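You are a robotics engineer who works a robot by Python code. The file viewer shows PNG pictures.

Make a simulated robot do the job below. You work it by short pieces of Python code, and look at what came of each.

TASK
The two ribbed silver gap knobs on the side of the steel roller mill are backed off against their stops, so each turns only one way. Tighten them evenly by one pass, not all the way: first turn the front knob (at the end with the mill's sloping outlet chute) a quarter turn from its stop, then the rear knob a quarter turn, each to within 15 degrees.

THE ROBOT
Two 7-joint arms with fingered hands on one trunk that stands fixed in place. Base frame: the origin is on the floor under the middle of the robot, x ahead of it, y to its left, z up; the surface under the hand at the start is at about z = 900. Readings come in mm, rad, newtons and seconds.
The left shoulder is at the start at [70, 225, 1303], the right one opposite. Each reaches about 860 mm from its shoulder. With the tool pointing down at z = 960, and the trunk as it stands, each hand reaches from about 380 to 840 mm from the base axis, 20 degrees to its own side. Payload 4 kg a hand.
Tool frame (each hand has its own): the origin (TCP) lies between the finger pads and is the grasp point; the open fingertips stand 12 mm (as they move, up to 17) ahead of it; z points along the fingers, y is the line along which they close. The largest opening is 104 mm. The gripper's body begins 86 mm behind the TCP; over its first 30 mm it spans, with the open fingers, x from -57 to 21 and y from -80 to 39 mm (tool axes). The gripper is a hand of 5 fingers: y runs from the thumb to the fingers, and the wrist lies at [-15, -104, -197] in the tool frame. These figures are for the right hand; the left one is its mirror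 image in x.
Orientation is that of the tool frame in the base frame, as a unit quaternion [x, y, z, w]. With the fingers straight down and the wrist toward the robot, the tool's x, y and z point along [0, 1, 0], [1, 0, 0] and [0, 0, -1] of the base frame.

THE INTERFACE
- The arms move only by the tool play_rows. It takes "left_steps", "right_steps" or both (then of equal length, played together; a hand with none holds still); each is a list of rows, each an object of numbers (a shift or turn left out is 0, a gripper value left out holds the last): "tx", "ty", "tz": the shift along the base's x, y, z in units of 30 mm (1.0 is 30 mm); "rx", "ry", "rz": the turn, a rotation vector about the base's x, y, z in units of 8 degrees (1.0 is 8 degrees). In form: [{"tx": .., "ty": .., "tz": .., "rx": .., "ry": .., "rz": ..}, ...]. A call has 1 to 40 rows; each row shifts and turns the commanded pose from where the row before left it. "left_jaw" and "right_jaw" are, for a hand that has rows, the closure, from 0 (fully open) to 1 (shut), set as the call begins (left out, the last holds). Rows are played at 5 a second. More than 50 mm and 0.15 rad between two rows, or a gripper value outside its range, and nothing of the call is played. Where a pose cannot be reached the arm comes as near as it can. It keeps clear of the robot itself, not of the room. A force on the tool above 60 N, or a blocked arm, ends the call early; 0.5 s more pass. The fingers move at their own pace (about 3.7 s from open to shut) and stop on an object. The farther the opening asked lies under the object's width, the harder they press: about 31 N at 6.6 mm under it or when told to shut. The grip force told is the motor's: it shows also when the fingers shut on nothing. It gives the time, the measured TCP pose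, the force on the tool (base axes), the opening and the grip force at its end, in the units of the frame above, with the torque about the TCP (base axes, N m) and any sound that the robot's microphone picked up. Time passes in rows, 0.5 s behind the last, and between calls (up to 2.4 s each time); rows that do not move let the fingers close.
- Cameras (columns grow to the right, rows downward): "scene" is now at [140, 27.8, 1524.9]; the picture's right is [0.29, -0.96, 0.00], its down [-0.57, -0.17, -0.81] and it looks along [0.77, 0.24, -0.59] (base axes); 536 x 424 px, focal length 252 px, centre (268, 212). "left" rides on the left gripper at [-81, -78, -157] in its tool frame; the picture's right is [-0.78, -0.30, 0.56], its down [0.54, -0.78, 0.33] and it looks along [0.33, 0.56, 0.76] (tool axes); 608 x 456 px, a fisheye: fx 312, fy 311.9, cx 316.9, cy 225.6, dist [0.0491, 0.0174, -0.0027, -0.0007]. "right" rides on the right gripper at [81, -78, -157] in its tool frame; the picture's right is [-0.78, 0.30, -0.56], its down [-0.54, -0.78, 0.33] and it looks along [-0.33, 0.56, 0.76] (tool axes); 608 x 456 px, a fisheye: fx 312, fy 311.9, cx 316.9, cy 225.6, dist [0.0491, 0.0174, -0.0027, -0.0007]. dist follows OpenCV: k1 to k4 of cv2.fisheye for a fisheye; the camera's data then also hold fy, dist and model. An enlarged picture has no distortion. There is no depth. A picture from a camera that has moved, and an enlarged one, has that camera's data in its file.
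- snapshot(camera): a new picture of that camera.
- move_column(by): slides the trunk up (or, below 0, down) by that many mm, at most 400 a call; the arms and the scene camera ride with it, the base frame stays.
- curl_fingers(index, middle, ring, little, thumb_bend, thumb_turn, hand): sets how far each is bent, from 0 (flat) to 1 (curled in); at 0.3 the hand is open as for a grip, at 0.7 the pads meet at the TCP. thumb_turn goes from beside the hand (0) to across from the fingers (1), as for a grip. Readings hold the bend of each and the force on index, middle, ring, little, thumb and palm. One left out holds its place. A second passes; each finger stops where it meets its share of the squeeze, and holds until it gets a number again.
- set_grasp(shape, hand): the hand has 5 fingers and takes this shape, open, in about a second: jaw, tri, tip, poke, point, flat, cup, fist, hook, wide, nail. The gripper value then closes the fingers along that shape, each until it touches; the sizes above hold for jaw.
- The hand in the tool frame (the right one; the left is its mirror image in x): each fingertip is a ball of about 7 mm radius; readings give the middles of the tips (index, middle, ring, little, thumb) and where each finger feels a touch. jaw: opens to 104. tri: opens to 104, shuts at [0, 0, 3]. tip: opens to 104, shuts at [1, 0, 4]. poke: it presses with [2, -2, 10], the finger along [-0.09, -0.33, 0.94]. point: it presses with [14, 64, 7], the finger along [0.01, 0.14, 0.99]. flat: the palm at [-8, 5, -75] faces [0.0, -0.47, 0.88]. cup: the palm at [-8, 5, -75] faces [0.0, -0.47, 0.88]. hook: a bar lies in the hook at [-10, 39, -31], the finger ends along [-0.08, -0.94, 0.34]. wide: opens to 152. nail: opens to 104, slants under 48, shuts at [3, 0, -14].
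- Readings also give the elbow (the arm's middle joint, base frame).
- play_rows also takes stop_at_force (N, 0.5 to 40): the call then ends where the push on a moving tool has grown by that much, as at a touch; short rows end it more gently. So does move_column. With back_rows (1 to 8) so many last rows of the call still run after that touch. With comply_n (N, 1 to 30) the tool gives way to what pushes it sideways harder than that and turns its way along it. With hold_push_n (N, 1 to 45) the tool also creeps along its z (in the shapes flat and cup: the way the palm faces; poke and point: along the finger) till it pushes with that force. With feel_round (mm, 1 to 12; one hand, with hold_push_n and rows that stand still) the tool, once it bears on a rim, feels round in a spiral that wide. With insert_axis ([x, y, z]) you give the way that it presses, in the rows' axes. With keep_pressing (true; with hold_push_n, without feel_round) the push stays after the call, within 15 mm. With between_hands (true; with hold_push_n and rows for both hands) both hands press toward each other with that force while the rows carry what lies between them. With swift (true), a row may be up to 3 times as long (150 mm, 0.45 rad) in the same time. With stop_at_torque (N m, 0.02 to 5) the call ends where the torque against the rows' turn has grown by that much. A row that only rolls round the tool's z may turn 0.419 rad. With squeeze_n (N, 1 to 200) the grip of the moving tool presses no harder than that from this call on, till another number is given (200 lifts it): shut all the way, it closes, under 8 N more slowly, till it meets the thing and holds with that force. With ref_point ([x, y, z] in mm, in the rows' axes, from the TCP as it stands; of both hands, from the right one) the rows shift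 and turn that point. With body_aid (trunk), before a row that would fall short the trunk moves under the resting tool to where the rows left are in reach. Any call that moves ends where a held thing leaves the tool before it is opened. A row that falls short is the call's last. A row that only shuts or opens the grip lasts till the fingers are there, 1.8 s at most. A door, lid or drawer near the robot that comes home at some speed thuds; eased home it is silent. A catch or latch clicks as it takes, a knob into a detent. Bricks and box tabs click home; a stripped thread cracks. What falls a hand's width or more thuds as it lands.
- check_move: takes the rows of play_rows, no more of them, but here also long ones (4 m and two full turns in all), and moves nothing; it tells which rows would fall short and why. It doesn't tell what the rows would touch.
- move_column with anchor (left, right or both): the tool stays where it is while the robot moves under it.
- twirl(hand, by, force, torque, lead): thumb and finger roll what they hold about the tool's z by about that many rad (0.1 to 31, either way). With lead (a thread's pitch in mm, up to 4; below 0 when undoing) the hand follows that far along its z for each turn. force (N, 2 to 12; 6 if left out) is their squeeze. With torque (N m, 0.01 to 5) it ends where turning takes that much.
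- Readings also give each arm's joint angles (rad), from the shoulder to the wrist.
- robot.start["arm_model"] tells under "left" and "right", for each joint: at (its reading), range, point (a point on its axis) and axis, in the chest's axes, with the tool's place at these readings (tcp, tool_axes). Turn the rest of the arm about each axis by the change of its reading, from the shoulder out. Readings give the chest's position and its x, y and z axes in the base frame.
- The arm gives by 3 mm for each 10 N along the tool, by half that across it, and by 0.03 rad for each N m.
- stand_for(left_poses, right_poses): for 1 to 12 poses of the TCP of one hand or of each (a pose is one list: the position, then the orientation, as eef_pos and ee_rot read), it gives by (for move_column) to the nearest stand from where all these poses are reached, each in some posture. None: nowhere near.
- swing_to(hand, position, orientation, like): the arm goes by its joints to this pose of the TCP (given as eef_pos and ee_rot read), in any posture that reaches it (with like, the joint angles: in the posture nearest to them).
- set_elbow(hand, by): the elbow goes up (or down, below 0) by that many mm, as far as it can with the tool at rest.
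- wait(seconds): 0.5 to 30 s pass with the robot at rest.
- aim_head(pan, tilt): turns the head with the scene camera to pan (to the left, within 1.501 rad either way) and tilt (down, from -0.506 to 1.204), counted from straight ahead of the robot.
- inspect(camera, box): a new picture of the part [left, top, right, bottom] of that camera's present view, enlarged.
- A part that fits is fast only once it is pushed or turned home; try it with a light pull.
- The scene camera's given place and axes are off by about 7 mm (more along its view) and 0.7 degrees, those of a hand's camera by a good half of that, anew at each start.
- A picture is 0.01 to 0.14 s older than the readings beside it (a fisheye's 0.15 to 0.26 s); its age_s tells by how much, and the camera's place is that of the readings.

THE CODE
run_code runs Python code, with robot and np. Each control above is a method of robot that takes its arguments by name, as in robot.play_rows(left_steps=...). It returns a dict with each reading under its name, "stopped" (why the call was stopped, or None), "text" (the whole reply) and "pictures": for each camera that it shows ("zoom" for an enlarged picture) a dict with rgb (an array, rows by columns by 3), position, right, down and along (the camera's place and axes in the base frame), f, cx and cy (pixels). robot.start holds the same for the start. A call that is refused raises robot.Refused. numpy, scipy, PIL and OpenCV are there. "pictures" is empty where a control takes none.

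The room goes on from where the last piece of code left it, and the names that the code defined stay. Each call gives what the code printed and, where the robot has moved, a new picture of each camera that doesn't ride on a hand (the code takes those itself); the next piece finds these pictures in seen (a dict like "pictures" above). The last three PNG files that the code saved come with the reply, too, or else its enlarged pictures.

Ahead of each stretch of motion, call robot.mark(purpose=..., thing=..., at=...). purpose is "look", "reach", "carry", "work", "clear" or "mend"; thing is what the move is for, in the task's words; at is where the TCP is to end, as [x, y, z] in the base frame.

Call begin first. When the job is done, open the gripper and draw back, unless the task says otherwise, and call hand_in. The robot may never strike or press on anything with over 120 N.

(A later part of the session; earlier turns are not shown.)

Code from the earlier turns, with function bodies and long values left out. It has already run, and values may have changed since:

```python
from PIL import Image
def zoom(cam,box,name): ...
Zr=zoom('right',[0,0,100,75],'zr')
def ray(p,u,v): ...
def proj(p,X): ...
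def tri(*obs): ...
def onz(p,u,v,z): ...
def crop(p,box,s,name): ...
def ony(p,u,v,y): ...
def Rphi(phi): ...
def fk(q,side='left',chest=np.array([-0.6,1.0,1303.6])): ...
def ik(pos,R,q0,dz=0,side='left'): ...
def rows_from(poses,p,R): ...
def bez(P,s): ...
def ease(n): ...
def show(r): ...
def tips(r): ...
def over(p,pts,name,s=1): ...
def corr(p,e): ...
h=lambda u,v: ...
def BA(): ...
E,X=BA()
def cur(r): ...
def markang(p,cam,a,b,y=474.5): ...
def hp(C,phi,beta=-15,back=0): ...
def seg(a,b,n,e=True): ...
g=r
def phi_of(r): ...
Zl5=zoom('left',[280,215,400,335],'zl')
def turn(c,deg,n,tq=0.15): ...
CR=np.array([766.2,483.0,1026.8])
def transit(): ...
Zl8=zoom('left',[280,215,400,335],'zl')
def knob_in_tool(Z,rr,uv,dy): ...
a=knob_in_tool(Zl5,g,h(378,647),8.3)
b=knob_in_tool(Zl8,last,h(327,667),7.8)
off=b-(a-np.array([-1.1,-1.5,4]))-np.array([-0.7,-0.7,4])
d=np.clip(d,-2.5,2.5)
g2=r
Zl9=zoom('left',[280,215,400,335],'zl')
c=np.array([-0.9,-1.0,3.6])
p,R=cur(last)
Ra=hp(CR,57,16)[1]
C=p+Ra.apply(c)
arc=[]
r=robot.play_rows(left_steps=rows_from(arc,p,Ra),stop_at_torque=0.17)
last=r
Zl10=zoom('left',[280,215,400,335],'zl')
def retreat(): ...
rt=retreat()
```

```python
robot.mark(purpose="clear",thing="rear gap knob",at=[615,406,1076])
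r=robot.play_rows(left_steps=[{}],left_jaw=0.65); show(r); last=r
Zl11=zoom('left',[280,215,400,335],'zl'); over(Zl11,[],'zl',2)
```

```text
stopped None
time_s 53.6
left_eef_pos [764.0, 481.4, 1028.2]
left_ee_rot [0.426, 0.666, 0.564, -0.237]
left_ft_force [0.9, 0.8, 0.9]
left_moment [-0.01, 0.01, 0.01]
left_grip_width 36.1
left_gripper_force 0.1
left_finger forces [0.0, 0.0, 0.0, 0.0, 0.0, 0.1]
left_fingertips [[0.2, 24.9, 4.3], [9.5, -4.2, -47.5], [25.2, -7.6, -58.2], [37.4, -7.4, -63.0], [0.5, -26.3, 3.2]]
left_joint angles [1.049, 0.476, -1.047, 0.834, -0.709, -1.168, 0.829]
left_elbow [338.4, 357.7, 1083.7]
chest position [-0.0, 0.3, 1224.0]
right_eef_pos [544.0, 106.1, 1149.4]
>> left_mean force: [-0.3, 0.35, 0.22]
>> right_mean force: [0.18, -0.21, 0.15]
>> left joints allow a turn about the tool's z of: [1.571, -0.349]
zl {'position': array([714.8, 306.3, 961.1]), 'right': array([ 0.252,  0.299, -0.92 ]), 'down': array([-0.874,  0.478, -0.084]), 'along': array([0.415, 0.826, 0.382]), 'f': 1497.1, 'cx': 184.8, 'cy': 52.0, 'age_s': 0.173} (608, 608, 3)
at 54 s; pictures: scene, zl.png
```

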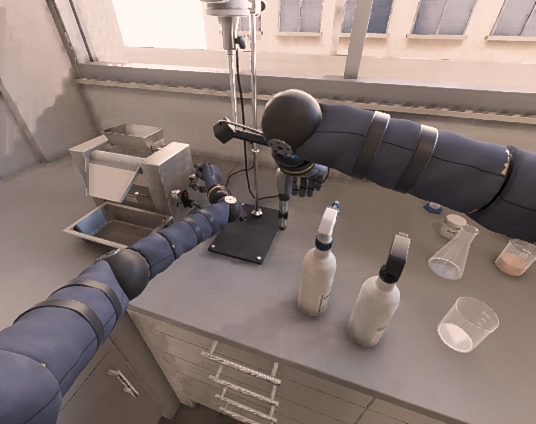

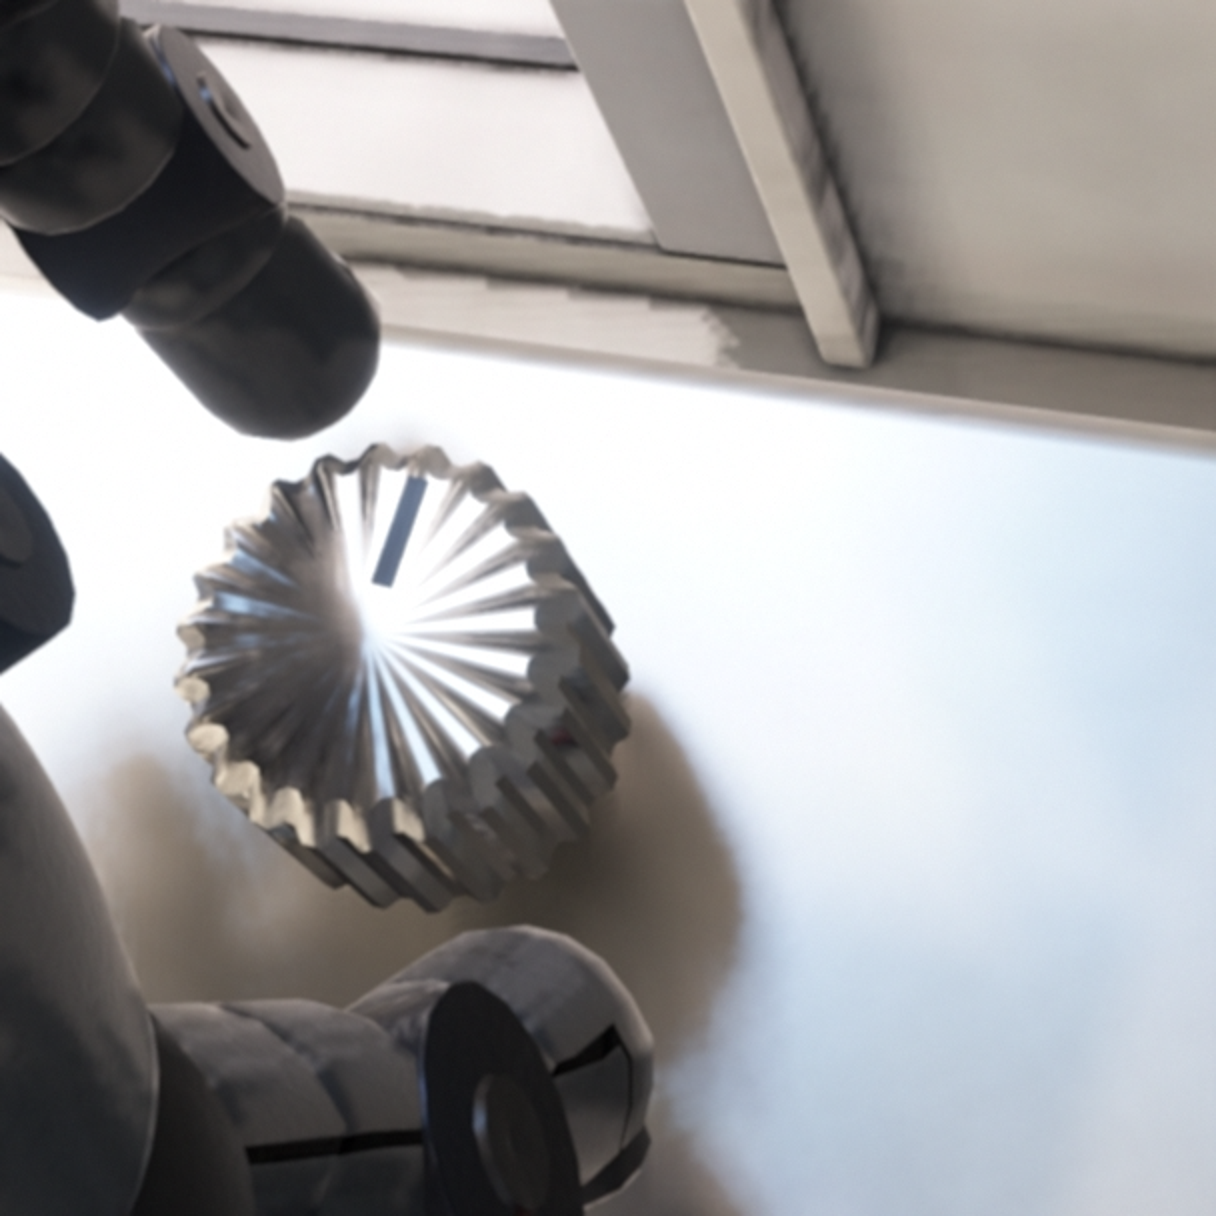

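```python
print('rear mark',markang(Zl11,'l',h(381,585),h(417,477)))
p,R=cur(last); c0=p+R.apply([0,0,3.8]); rt=[]
ctrl=[c0,c0-[0,50,0],c0-[12,68,-5],[700,413,1052],[615,410,1075]]
v=np.minimum(1,np.minimum((np.arange(1,16)+1)/3,np.arange(15,0,-1)/4)); 
for s in np.cumsum(v)/v.sum():
    u=np.clip((s-0.15)/0.85,0,1); rt.append(hp(bez(ctrl,s),-33.4+u*25,-18+u*8))
r=robot.play_rows(left_steps=rows_from(rt,p,R),left_jaw=0.0); show(r); last=r
Zs12=zoom('scene',[160,165,225,220],'zs'); over(Zs12,[],'zs',2)
Zr12=zoom('right',[0,0,100,75],'zr'); crop(Zr12,(220,370,480,540),4,'zr')
L12=robot.snapshot(camera='left')['pictures']['left']; Image.fromarray(L12['rgb']).save('left.png')
```

```text
rear mark -86.2
stopped None
time_s 56.9
left_eef_pos [614.7, 405.6, 1076.9]
left_ee_rot [0.509, 0.574, 0.494, -0.409]
left_ft_force [0.8, -0.2, -0.1]
left_moment [0.02, 0.0, -0.01]
left_grip_width 96.5
left_gripper_force 0.1
left_finger forces [0.0, 0.1, 0.0, 0.0, 0.0, 0.0]
left_fingertips [[-0.3, 58.1, 1.9], [9.2, -4.0, -47.7], [24.6, -7.2, -54.8], [37.2, -8.0, -61.9], [0.0, -59.2, 0.2]]
left_joint angles [0.908, 0.717, -1.002, 1.723, -0.44, -1.733, 0.08]
left_elbow [281.1, 429.9, 1071.8]
chest position [-0.3, 0.3, 1224.6]
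right_eef_pos [543.8, 106.1, 1149.4]
>> left joints allow a turn about the tool's z of: [2.618, -2.094]
zs {'position': array([ 139.8,   27.7, 1446.1]), 'right': array([ 0.292, -0.956,  0.   ]), 'down': array([-0.567, -0.173, -0.805]), 'along': array([ 0.77 ,  0.235, -0.593]), 'f': 1944.6, 'cx': 850.0, 'cy': 362.3, 'age_s': 0.023} (424, 536, 3)
zr {'position': array([ 466.3,  188.3, 1308.9]), 'right': array([ 0.297, -0.776,  0.556]), 'down': array([-0.777, -0.535, -0.332]), 'along': array([ 0.555, -0.334, -0.762]), 'f': 394.8, 'cx': 846.5, 'cy': 846.5, 'age_s': 0.175} (608, 608, 3)
at 58 s; pictures: scene, zs.png, zr.png, left.png
```

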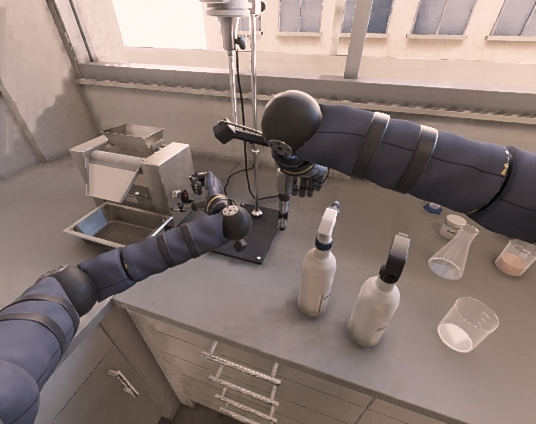

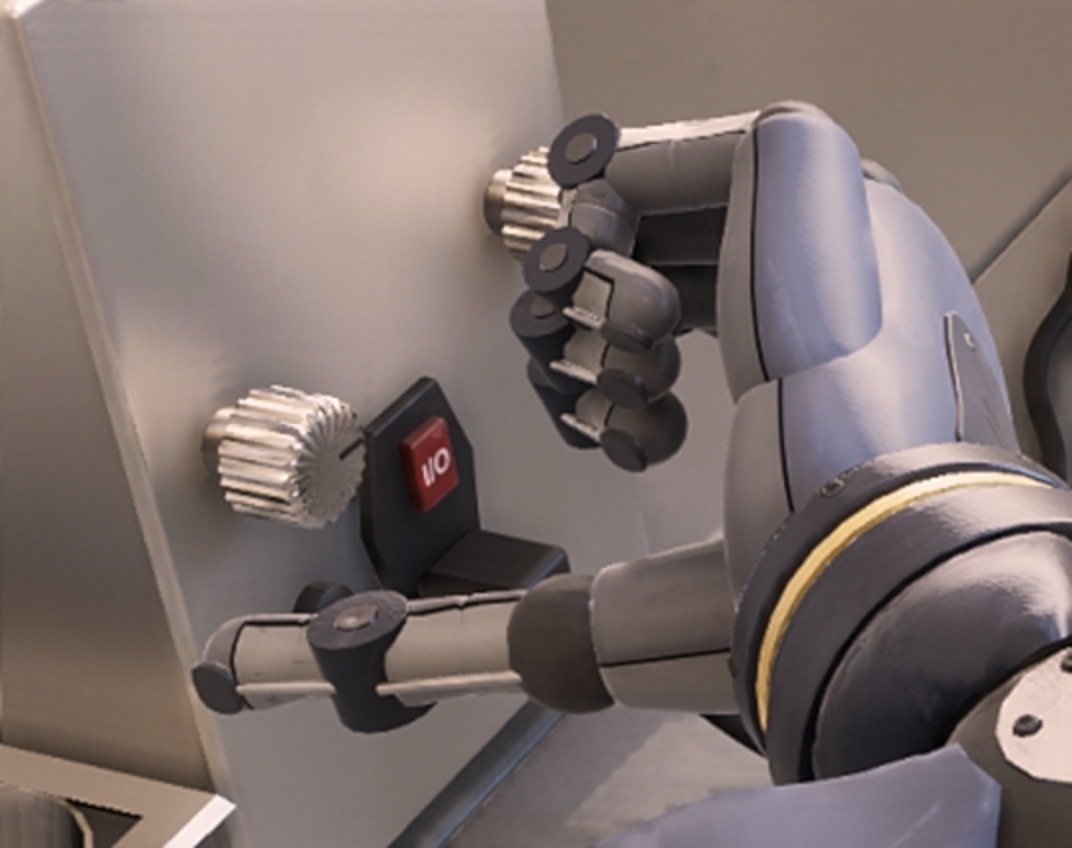

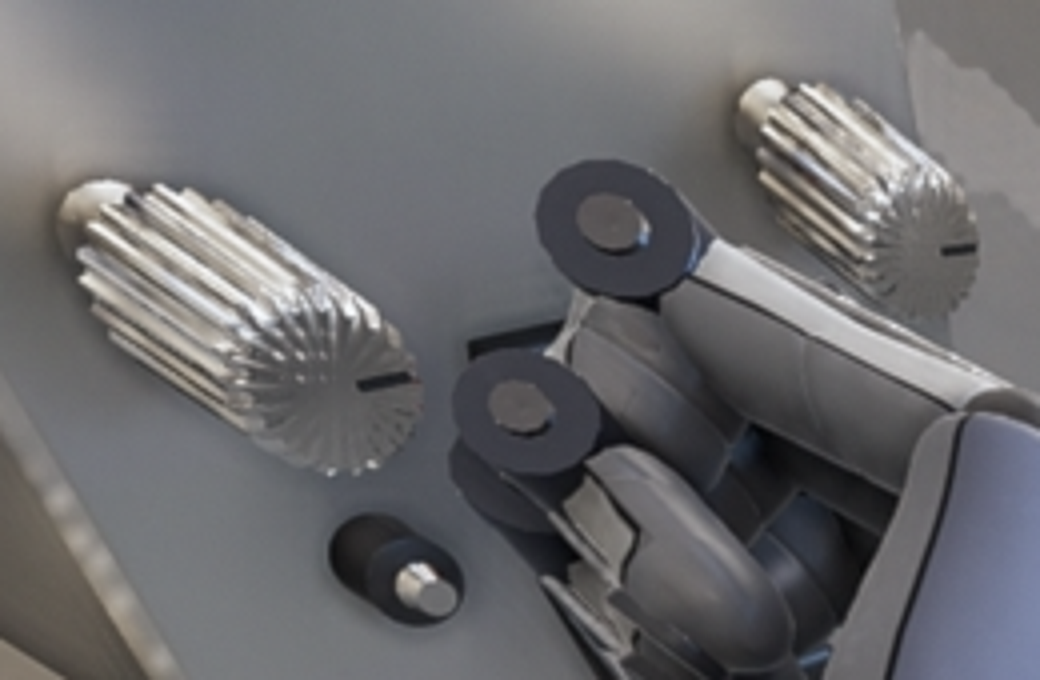

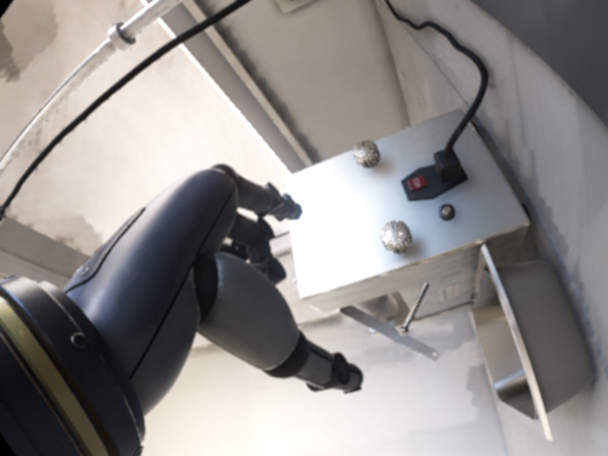

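```python
k=lambda u,v:(220+u/4-.375,370+v/4-.375)
print('front',markang(Zr,'r',k(349,414),k(369,463)),markang(Zr12,'r',k(359,386),k(411,378)))
print('rear',markang(Zr,'r',k(932,273),k(939,316)),markang(Zr12,'r',k(942,251),k(975,248)))
```

```text
front 3.2 -85.6
rear 1.8 -83.8
at 58 s; pictures: none, as the robot has not moved
```

Request:
hand_in()

```text
Handed in.
```

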